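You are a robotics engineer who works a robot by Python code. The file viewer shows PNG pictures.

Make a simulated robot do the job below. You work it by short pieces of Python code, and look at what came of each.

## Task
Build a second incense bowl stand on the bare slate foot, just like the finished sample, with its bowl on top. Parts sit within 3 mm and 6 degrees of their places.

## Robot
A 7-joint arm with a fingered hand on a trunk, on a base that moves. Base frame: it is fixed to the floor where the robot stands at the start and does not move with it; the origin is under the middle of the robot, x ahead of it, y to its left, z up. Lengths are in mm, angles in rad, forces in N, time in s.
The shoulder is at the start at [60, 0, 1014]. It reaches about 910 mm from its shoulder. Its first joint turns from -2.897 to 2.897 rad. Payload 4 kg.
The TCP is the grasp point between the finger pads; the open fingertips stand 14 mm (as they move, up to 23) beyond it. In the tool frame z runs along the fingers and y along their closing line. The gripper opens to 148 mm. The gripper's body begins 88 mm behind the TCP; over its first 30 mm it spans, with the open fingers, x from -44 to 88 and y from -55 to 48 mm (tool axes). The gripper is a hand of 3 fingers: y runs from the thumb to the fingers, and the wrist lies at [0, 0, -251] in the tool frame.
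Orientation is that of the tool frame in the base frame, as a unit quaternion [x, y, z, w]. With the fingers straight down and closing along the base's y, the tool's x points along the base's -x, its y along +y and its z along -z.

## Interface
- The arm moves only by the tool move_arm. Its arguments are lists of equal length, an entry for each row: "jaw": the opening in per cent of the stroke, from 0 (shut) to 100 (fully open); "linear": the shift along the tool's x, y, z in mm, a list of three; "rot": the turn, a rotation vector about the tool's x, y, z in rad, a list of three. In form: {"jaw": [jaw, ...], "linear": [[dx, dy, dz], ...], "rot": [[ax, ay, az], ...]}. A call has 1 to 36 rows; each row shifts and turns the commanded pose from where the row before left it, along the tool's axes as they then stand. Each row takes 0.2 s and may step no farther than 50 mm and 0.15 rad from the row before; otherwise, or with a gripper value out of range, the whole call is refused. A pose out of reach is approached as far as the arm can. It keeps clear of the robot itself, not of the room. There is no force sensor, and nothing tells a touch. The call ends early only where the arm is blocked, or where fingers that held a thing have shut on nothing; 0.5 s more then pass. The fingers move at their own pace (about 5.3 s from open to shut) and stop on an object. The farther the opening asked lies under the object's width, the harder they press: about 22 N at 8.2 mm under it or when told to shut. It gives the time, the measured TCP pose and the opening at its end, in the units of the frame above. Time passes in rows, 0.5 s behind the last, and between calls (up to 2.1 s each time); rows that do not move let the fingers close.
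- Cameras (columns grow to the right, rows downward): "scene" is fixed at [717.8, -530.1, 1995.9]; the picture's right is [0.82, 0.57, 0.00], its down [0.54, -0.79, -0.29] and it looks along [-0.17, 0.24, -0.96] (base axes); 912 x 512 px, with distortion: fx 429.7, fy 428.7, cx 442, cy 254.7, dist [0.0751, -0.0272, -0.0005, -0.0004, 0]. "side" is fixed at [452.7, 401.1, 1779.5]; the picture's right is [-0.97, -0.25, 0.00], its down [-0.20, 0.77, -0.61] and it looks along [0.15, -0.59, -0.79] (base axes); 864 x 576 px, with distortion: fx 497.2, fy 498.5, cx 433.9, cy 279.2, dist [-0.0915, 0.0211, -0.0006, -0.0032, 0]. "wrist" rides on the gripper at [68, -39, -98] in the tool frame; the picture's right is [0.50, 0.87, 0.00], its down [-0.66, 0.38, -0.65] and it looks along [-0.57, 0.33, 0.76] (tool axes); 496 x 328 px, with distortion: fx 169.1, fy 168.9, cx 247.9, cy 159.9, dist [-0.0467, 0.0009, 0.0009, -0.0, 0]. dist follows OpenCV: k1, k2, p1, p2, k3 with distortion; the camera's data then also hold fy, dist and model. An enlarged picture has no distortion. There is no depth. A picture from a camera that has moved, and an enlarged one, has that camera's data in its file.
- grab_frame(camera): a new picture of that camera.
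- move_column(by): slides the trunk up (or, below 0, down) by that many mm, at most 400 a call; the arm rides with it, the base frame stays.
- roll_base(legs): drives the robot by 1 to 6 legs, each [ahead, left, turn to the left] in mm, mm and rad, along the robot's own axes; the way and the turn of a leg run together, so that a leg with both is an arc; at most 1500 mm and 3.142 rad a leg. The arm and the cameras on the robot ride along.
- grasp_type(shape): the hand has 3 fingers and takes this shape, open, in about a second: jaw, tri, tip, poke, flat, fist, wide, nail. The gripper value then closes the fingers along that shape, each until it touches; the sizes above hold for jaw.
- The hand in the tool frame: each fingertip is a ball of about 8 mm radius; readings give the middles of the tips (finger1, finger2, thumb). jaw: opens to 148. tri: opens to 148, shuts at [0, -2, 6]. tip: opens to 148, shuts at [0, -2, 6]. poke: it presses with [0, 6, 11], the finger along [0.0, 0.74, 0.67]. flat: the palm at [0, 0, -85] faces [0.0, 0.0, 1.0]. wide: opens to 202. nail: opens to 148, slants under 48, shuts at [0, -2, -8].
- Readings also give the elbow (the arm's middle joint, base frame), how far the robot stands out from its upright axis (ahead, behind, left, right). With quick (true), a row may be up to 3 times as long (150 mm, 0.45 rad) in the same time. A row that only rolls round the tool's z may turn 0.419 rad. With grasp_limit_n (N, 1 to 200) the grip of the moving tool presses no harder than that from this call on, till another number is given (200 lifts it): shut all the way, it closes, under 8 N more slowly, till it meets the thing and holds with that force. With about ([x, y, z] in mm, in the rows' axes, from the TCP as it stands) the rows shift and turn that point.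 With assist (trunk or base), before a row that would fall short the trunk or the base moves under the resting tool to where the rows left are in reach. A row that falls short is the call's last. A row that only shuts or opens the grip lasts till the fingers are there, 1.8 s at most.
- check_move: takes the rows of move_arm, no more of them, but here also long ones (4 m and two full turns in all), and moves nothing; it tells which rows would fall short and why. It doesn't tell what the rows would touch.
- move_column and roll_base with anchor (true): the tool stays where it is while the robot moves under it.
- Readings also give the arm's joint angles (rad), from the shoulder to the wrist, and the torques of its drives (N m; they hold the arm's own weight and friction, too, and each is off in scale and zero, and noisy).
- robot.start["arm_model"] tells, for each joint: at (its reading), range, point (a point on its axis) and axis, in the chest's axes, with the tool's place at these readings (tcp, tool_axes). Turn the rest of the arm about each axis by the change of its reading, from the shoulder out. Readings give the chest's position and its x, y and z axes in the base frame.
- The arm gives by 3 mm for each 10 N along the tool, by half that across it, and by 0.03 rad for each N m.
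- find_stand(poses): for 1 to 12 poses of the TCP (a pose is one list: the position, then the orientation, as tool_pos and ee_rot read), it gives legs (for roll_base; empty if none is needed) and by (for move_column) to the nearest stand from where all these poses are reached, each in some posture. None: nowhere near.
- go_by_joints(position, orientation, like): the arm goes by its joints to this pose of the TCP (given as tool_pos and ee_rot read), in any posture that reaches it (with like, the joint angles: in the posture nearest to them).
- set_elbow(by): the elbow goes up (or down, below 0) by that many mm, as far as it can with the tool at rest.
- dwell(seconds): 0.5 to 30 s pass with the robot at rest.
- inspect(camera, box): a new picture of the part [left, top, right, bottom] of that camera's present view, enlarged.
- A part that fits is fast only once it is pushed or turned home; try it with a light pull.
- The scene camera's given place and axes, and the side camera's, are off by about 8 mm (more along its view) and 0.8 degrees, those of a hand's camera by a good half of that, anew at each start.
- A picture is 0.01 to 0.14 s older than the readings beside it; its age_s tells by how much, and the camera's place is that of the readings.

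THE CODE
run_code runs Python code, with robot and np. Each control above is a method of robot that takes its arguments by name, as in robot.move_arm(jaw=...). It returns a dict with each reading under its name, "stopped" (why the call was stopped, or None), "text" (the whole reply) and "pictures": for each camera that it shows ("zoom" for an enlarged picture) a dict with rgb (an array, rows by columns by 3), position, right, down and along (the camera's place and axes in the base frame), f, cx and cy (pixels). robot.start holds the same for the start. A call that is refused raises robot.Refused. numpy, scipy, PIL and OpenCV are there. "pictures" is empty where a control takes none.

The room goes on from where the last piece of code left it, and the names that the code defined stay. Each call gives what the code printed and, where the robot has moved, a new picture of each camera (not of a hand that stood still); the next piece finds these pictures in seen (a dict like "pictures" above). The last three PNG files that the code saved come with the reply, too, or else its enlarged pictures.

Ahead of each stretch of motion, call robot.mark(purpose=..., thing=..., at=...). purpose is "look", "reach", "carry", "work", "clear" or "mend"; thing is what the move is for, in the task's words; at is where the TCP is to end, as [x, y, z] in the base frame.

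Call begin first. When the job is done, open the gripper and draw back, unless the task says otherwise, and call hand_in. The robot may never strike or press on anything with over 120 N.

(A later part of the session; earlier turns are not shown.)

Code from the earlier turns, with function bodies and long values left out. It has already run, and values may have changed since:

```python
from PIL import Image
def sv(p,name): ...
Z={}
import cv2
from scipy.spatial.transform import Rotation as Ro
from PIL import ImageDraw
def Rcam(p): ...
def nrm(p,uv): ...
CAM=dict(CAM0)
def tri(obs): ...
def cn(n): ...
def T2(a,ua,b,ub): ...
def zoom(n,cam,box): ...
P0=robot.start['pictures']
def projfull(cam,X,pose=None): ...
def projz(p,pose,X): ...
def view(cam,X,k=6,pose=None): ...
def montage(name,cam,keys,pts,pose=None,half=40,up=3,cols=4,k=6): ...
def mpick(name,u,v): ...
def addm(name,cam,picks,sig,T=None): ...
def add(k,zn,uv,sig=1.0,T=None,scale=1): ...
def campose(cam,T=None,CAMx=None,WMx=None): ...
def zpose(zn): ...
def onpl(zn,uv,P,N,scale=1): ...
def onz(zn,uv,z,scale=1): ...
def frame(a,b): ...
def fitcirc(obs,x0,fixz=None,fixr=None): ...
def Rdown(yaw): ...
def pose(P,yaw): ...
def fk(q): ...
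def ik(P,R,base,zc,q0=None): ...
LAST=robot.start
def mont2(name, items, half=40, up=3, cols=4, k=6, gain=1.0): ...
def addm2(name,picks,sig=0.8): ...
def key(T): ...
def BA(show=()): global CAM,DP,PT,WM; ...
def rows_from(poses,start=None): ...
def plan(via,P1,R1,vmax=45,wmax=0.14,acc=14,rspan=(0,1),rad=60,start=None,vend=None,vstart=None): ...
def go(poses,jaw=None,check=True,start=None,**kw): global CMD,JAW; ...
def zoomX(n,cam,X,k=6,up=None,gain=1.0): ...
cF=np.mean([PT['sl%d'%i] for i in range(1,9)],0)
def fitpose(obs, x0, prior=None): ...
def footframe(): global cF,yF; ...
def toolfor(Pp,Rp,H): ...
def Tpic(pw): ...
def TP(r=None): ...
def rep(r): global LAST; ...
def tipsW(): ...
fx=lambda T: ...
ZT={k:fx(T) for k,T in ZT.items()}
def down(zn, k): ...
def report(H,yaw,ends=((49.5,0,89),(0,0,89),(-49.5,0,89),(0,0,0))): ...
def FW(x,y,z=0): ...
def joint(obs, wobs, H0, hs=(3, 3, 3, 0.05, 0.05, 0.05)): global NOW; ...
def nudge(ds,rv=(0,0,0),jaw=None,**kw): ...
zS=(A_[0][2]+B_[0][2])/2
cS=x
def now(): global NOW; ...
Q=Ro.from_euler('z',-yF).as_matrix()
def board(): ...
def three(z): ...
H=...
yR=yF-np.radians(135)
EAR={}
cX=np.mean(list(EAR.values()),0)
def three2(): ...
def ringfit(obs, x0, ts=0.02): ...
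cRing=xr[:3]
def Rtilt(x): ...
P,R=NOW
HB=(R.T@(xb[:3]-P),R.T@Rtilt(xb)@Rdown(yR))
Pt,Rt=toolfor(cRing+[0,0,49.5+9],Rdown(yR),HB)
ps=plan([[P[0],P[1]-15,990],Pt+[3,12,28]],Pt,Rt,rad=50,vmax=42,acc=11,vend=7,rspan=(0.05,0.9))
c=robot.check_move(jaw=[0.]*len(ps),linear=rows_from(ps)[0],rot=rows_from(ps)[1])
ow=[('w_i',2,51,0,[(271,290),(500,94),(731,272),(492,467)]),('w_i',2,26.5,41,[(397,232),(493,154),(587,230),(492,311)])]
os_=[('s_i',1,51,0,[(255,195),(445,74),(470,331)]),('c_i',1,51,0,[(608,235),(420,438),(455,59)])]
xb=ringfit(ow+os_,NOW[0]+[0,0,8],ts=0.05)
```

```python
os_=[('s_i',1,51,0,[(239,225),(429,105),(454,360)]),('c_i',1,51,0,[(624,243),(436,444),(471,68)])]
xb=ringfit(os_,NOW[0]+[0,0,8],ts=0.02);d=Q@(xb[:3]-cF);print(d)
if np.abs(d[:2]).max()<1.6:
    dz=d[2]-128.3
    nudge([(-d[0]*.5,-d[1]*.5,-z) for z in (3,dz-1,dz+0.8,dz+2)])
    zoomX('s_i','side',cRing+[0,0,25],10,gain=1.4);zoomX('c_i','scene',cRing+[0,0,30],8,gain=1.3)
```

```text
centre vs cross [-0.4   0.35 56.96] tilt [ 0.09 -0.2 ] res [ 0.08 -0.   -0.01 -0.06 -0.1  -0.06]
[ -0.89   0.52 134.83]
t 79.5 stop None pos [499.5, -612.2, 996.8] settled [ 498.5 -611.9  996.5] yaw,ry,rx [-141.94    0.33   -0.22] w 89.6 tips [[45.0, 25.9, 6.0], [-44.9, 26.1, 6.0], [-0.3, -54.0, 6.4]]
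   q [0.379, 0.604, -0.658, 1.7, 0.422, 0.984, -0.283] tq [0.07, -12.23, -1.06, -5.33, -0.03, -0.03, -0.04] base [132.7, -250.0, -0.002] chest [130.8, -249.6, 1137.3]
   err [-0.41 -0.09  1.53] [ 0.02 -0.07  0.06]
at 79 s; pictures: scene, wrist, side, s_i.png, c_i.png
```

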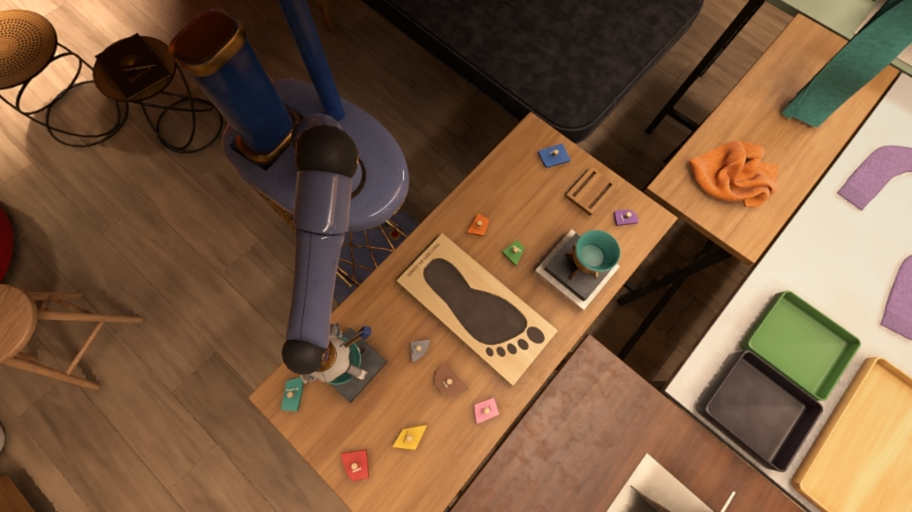

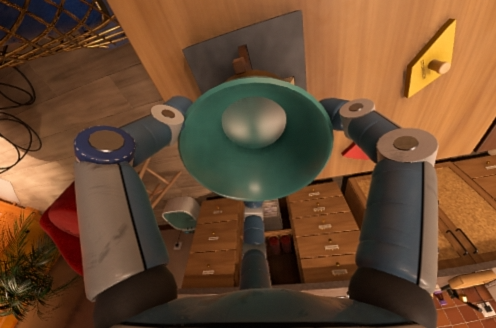

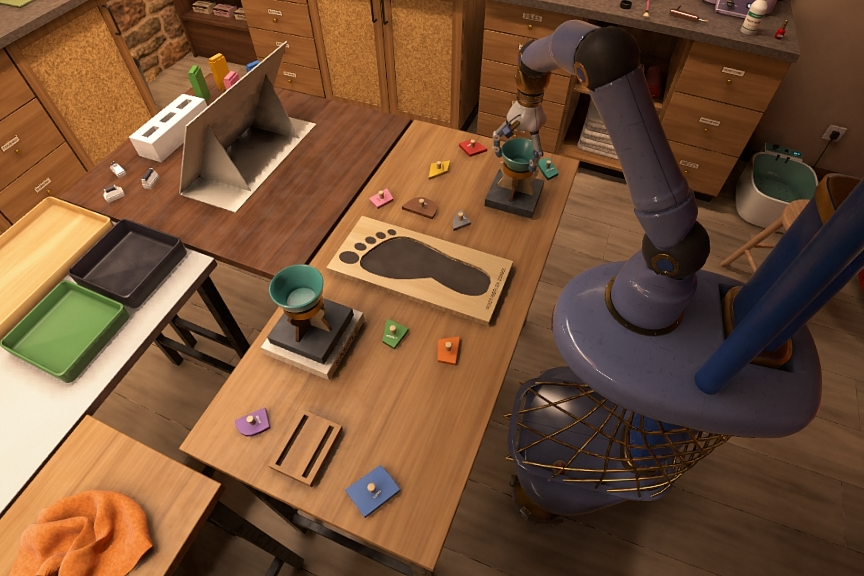

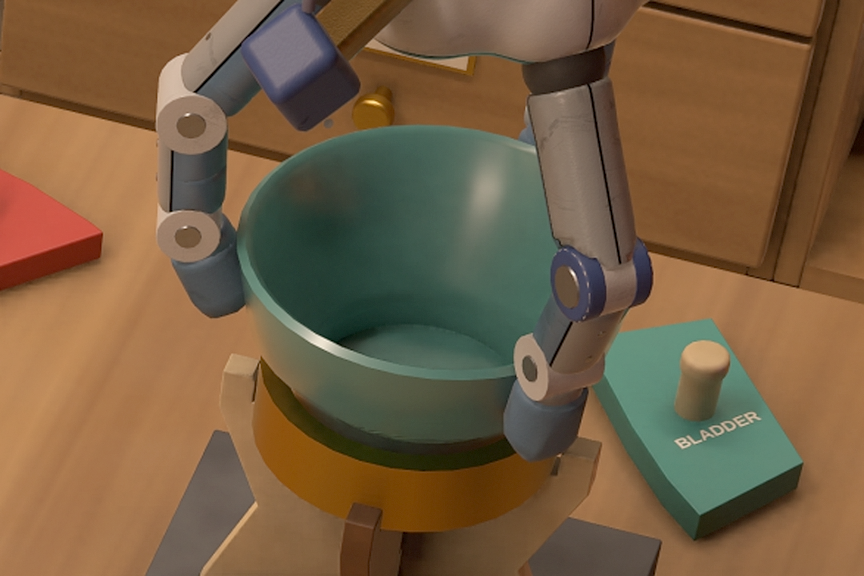

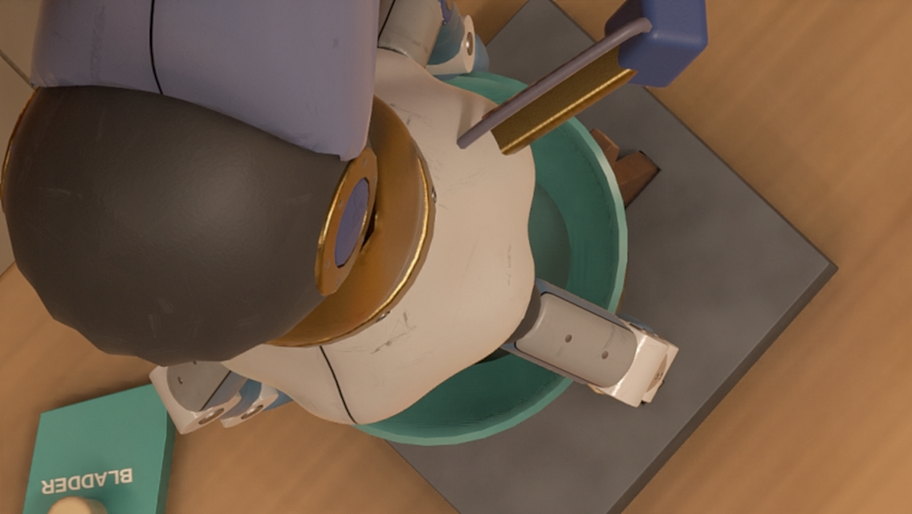

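```python
P,R=NOW;Pe=np.array([470,-440,1130.])
robot.mark(purpose='clear',thing='bowl',at=[float(v) for v in Pe])
go([(P,R)],jaw=85,check=False)
if LAST['gripper_width']>115:
    Pe=np.array([410,-560,1130.]);robot.mark(purpose='clear',thing='bowl',at=[float(v) for v in Pe])
    P,R=NOW;go(plan([P+[0,0,85]],Pe,R,rad=40,acc=11,vstart=8),jaw=100,check=False)
zoomX('s_j','side',cF+[0,0,62],7.5,gain=1.4);zoomX('c_j','scene',cF+[0,0,90],7,gain=1.3);zoomX('w_j','wrist',cF+[0,0,90],2.6,gain=1.3);
```

```text
t 81.1 stop None pos [499.9, -613.5, 996.4] settled [ 498.9 -613.2  996.1] yaw,ry,rx [-141.93    0.45   -0.26] w 125.4 tips [[60.6, 36.1, 6.0], [-60.7, 34.6, 5.9], [0.2, -70.8, 6.6]]
   q [0.379, 0.606, -0.658, 1.7, 0.422, 0.986, -0.283] tq [-0.08, -13.21, -1.58, -5.83, -0.07, 0.03, -0.01] base [132.7, -249.9, -0.002] chest [131.0, -249.7, 1137.2]
   err [ 0.4 -1.3 -0.4] [-0.04  0.12  0.01]
t 83.1 stop None pos [410.1, -560.4, 1130.4] settled [ 409.1 -560.1 1130.1] yaw,ry,rx [-142.      0.32   -0.28] w 147.4 tips [[71.4, 41.0, 6.6], [-71.2, 41.1, 5.6], [0.7, -82.4, 5.6]]
   q [0.176, 0.133, -0.84, 1.864, 0.099, 1.19, -0.143] tq [-0.04, -6.09, 0.74, -6.79, -0.03, 0.08, -0.01] base [132.7, -250.0, -0.002] chest [131.0, -249.7, 1137.0]
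   err [-0.9 -0.1  0.1] [-0.02 -0.14 -0.07]
at 83 s; pictures: scene, wrist, side, s_j.png, c_j.png, w_j.png
```

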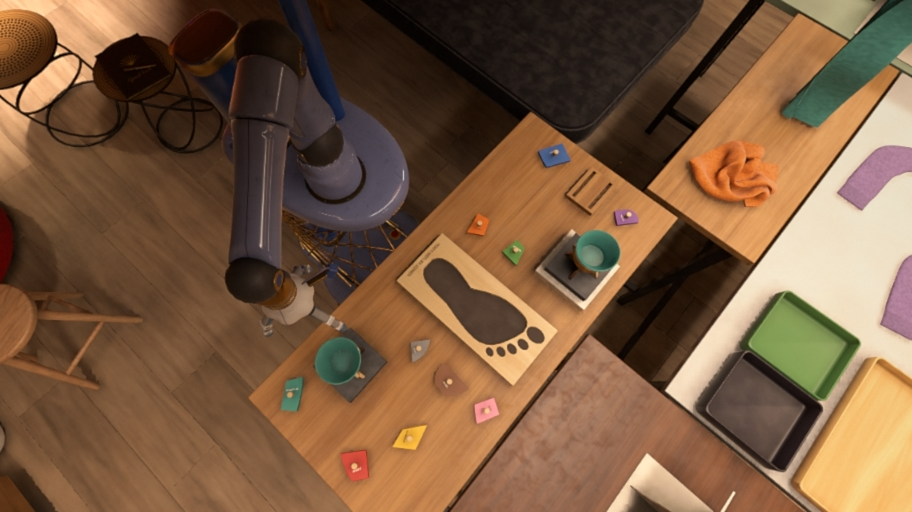

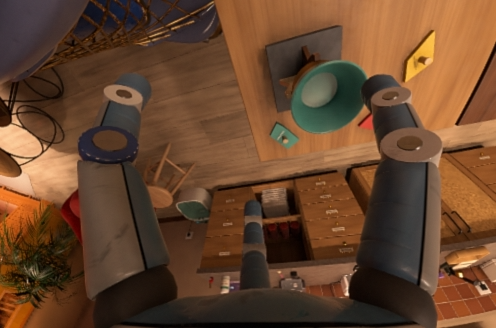

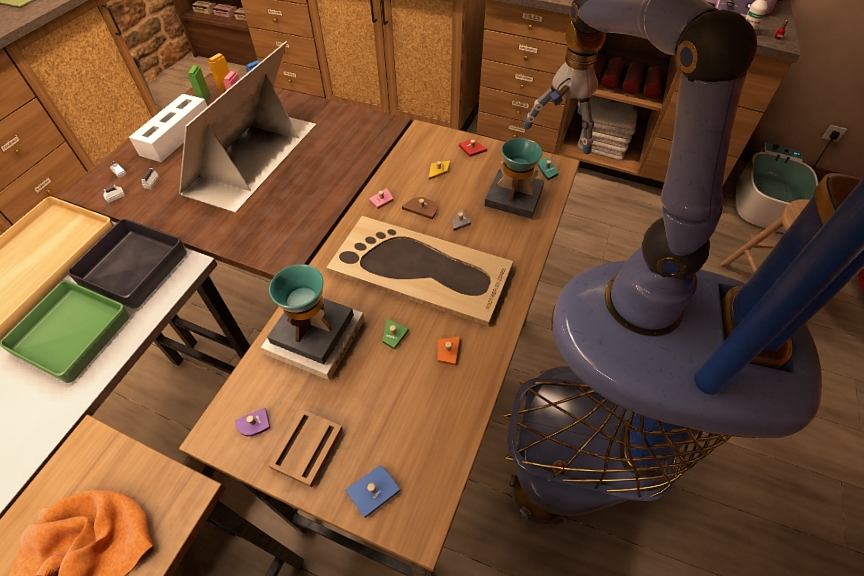

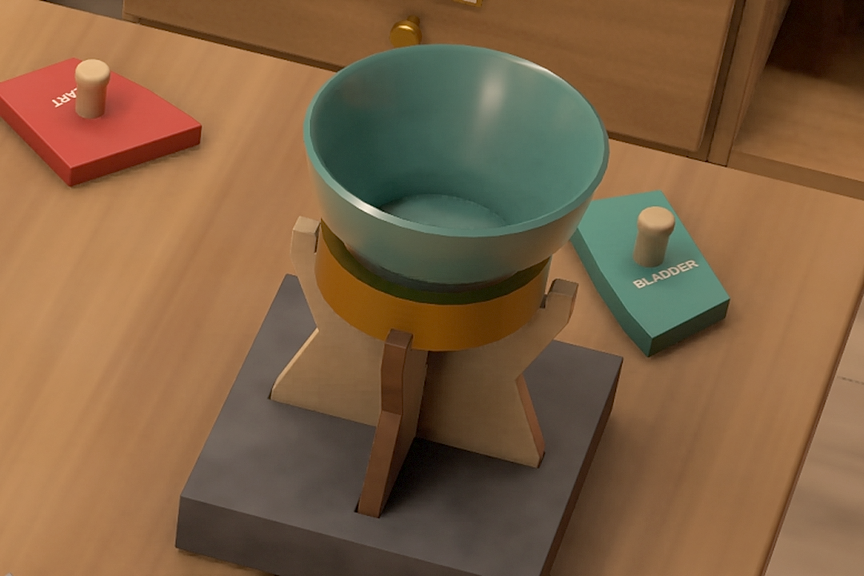

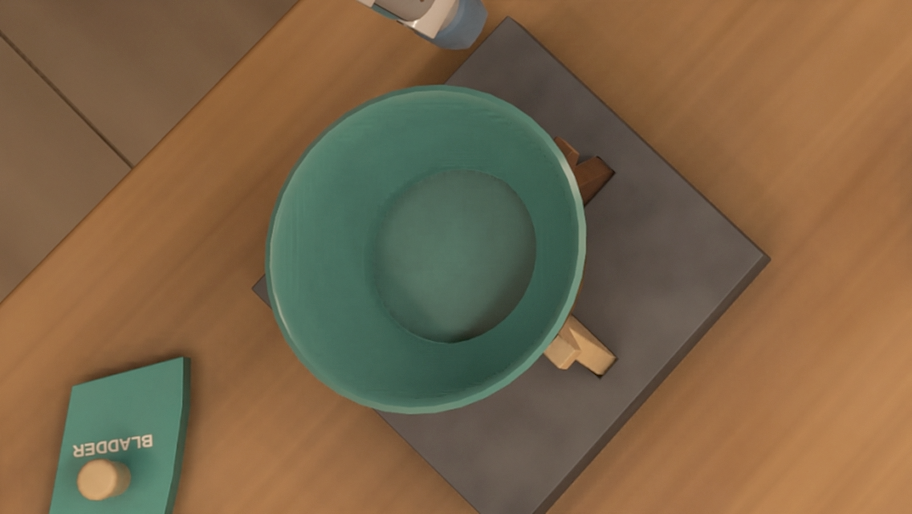

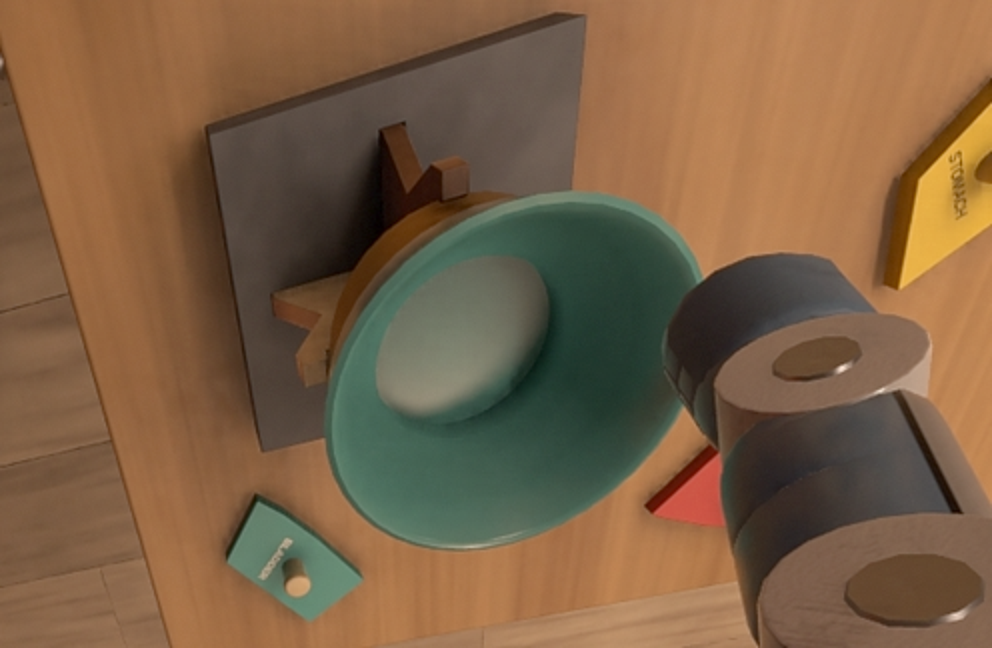

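```python
xb=ringfit([('s_j',1,51,0,[(303,133),(445,44),(609,150),(465,237)]),('c_j',1,51,0,[(265,262),(438,85),(586,235),(418,414)])],cF+[0,0,128],ts=0.1)
print('bowl rim vs foot',Q@(xb[:3]-cF),'sample rim height',cS[2]-zS,'ring',Q@(cRing-cF))
for k,uv in [('px',(307,225)),('mx',(563,287)),('py',(398,338))]: print(k,projz(Z['s_j'],CAM['side'],EAR[k])-uv)
print('foot moved',onz('c_j',(508,16),cF[2])-PT['ftC'],onz('c_j',(251,289),cF[2])-PT['ftB'])
cSf=(onz('s_d',(705,176),zS)+onz('s_d',(107,376),zS))/2;print('sample foot centre',cSf,'its bowl',cS[:3]-cSf)
p=zoomX('s_k','side',cSf+[0,0,85],12,gain=1.5);im=Image.open('s_k.png');d=ImageDraw.Draw(im)
for h in (cRing[2]-cF[2],cRing[2]-cF[2]-20):
    for a_ in np.radians(np.arange(40,220,8)):
        u,v=projz(p,CAM['side'],cSf+[40*np.cos(a_),40*np.sin(a_),h]);d.ellipse([u-1.5,v-1.5,u+1.5,v+1.5],fill=(255,0,255))
im.save('s_k.png')
a0=cv2.GaussianBlur(P0['scene']['rgb'].astype(np.float32),(5,5),0);a1=cv2.GaussianBlur(robot.grab_frame(camera='scene')['pictures']['scene']['rgb'].astype(np.float32),(5,5),0)
Image.fromarray(np.clip(np.abs(a1*np.median(a0/(a1+1))-a0)*4,0,255).astype(np.uint8)).save('diff.png')
```

```text
centre vs cross [-0.61  0.13 50.61] tilt [-0.16 -0.1 ] res [ 0.07 -0.   -0.1   0.    0.08  0.04 -0.08 -0.04]
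bowl rim vs foot [ -1.1    0.3  128.48] sample rim height 128.55904352789253 ring [ 0.06  0.64 90.59]
px [0.22 1.13]
mx [-0.1   1.08]
py [1.23 0.48]
foot moved [-0.18  0.08 -0.02] [-0.3  -0.46 -0.01]
sample foot centre [848.12 -69.84 907.13] its bowl [ -0.35   0.41 128.56]
at 83 s; pictures: s_k.png, diff.png
```

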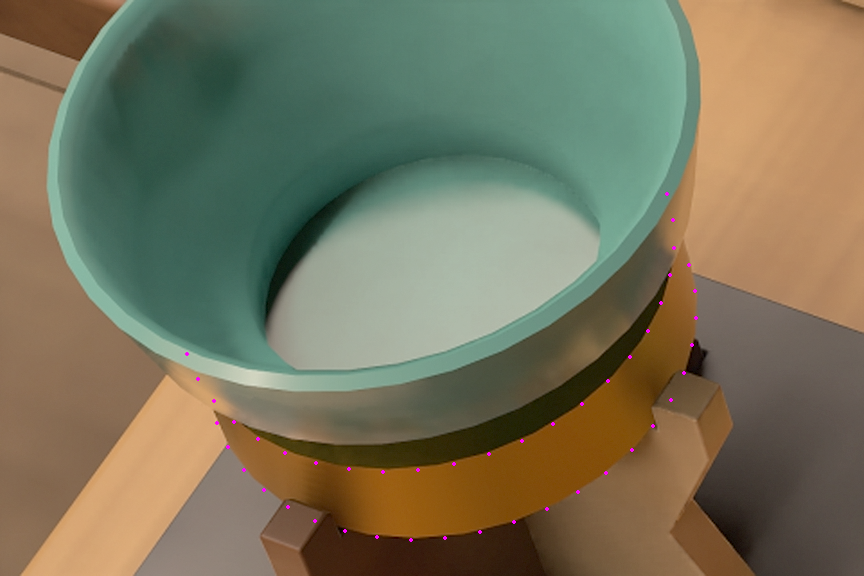

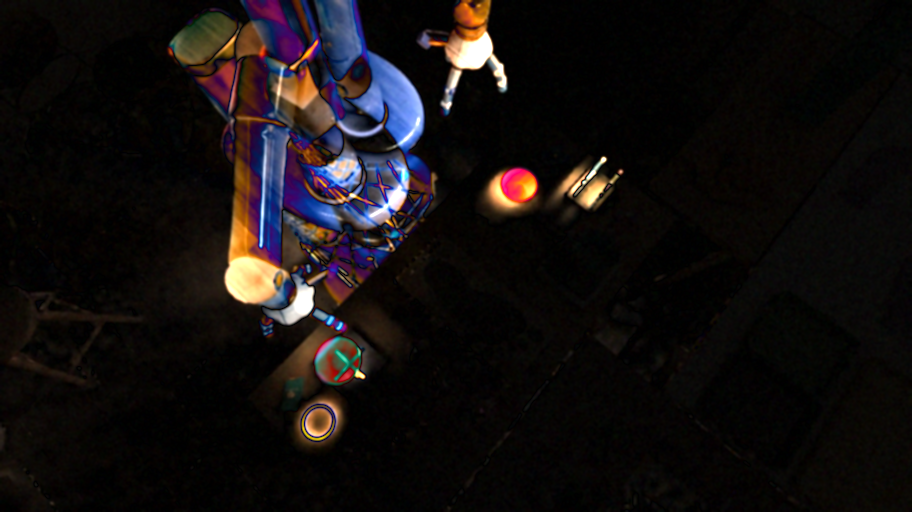

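```python
p=zoomX('s_l','side',(PT['rkA']+PT['rkD'])/2,6)
print({k:projz(p,CAM['side'],PT[k]) for k in ['rkA','rkB','rkC','rkD']})
```

```text
{'rkA': array([649.04, 166.93]), 'rkB': array([416.05,  70.63]), 'rkC': array([460.91, 516.99]), 'rkD': array([216.75, 403.46])}
at 83 s; pictures: s_l.png
```

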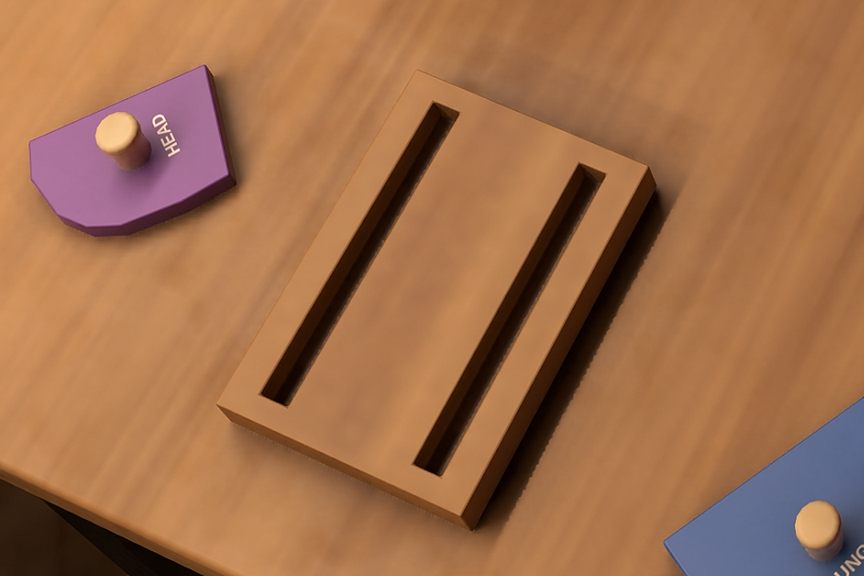

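Request:
hand_in()

```text
Handed in.
```

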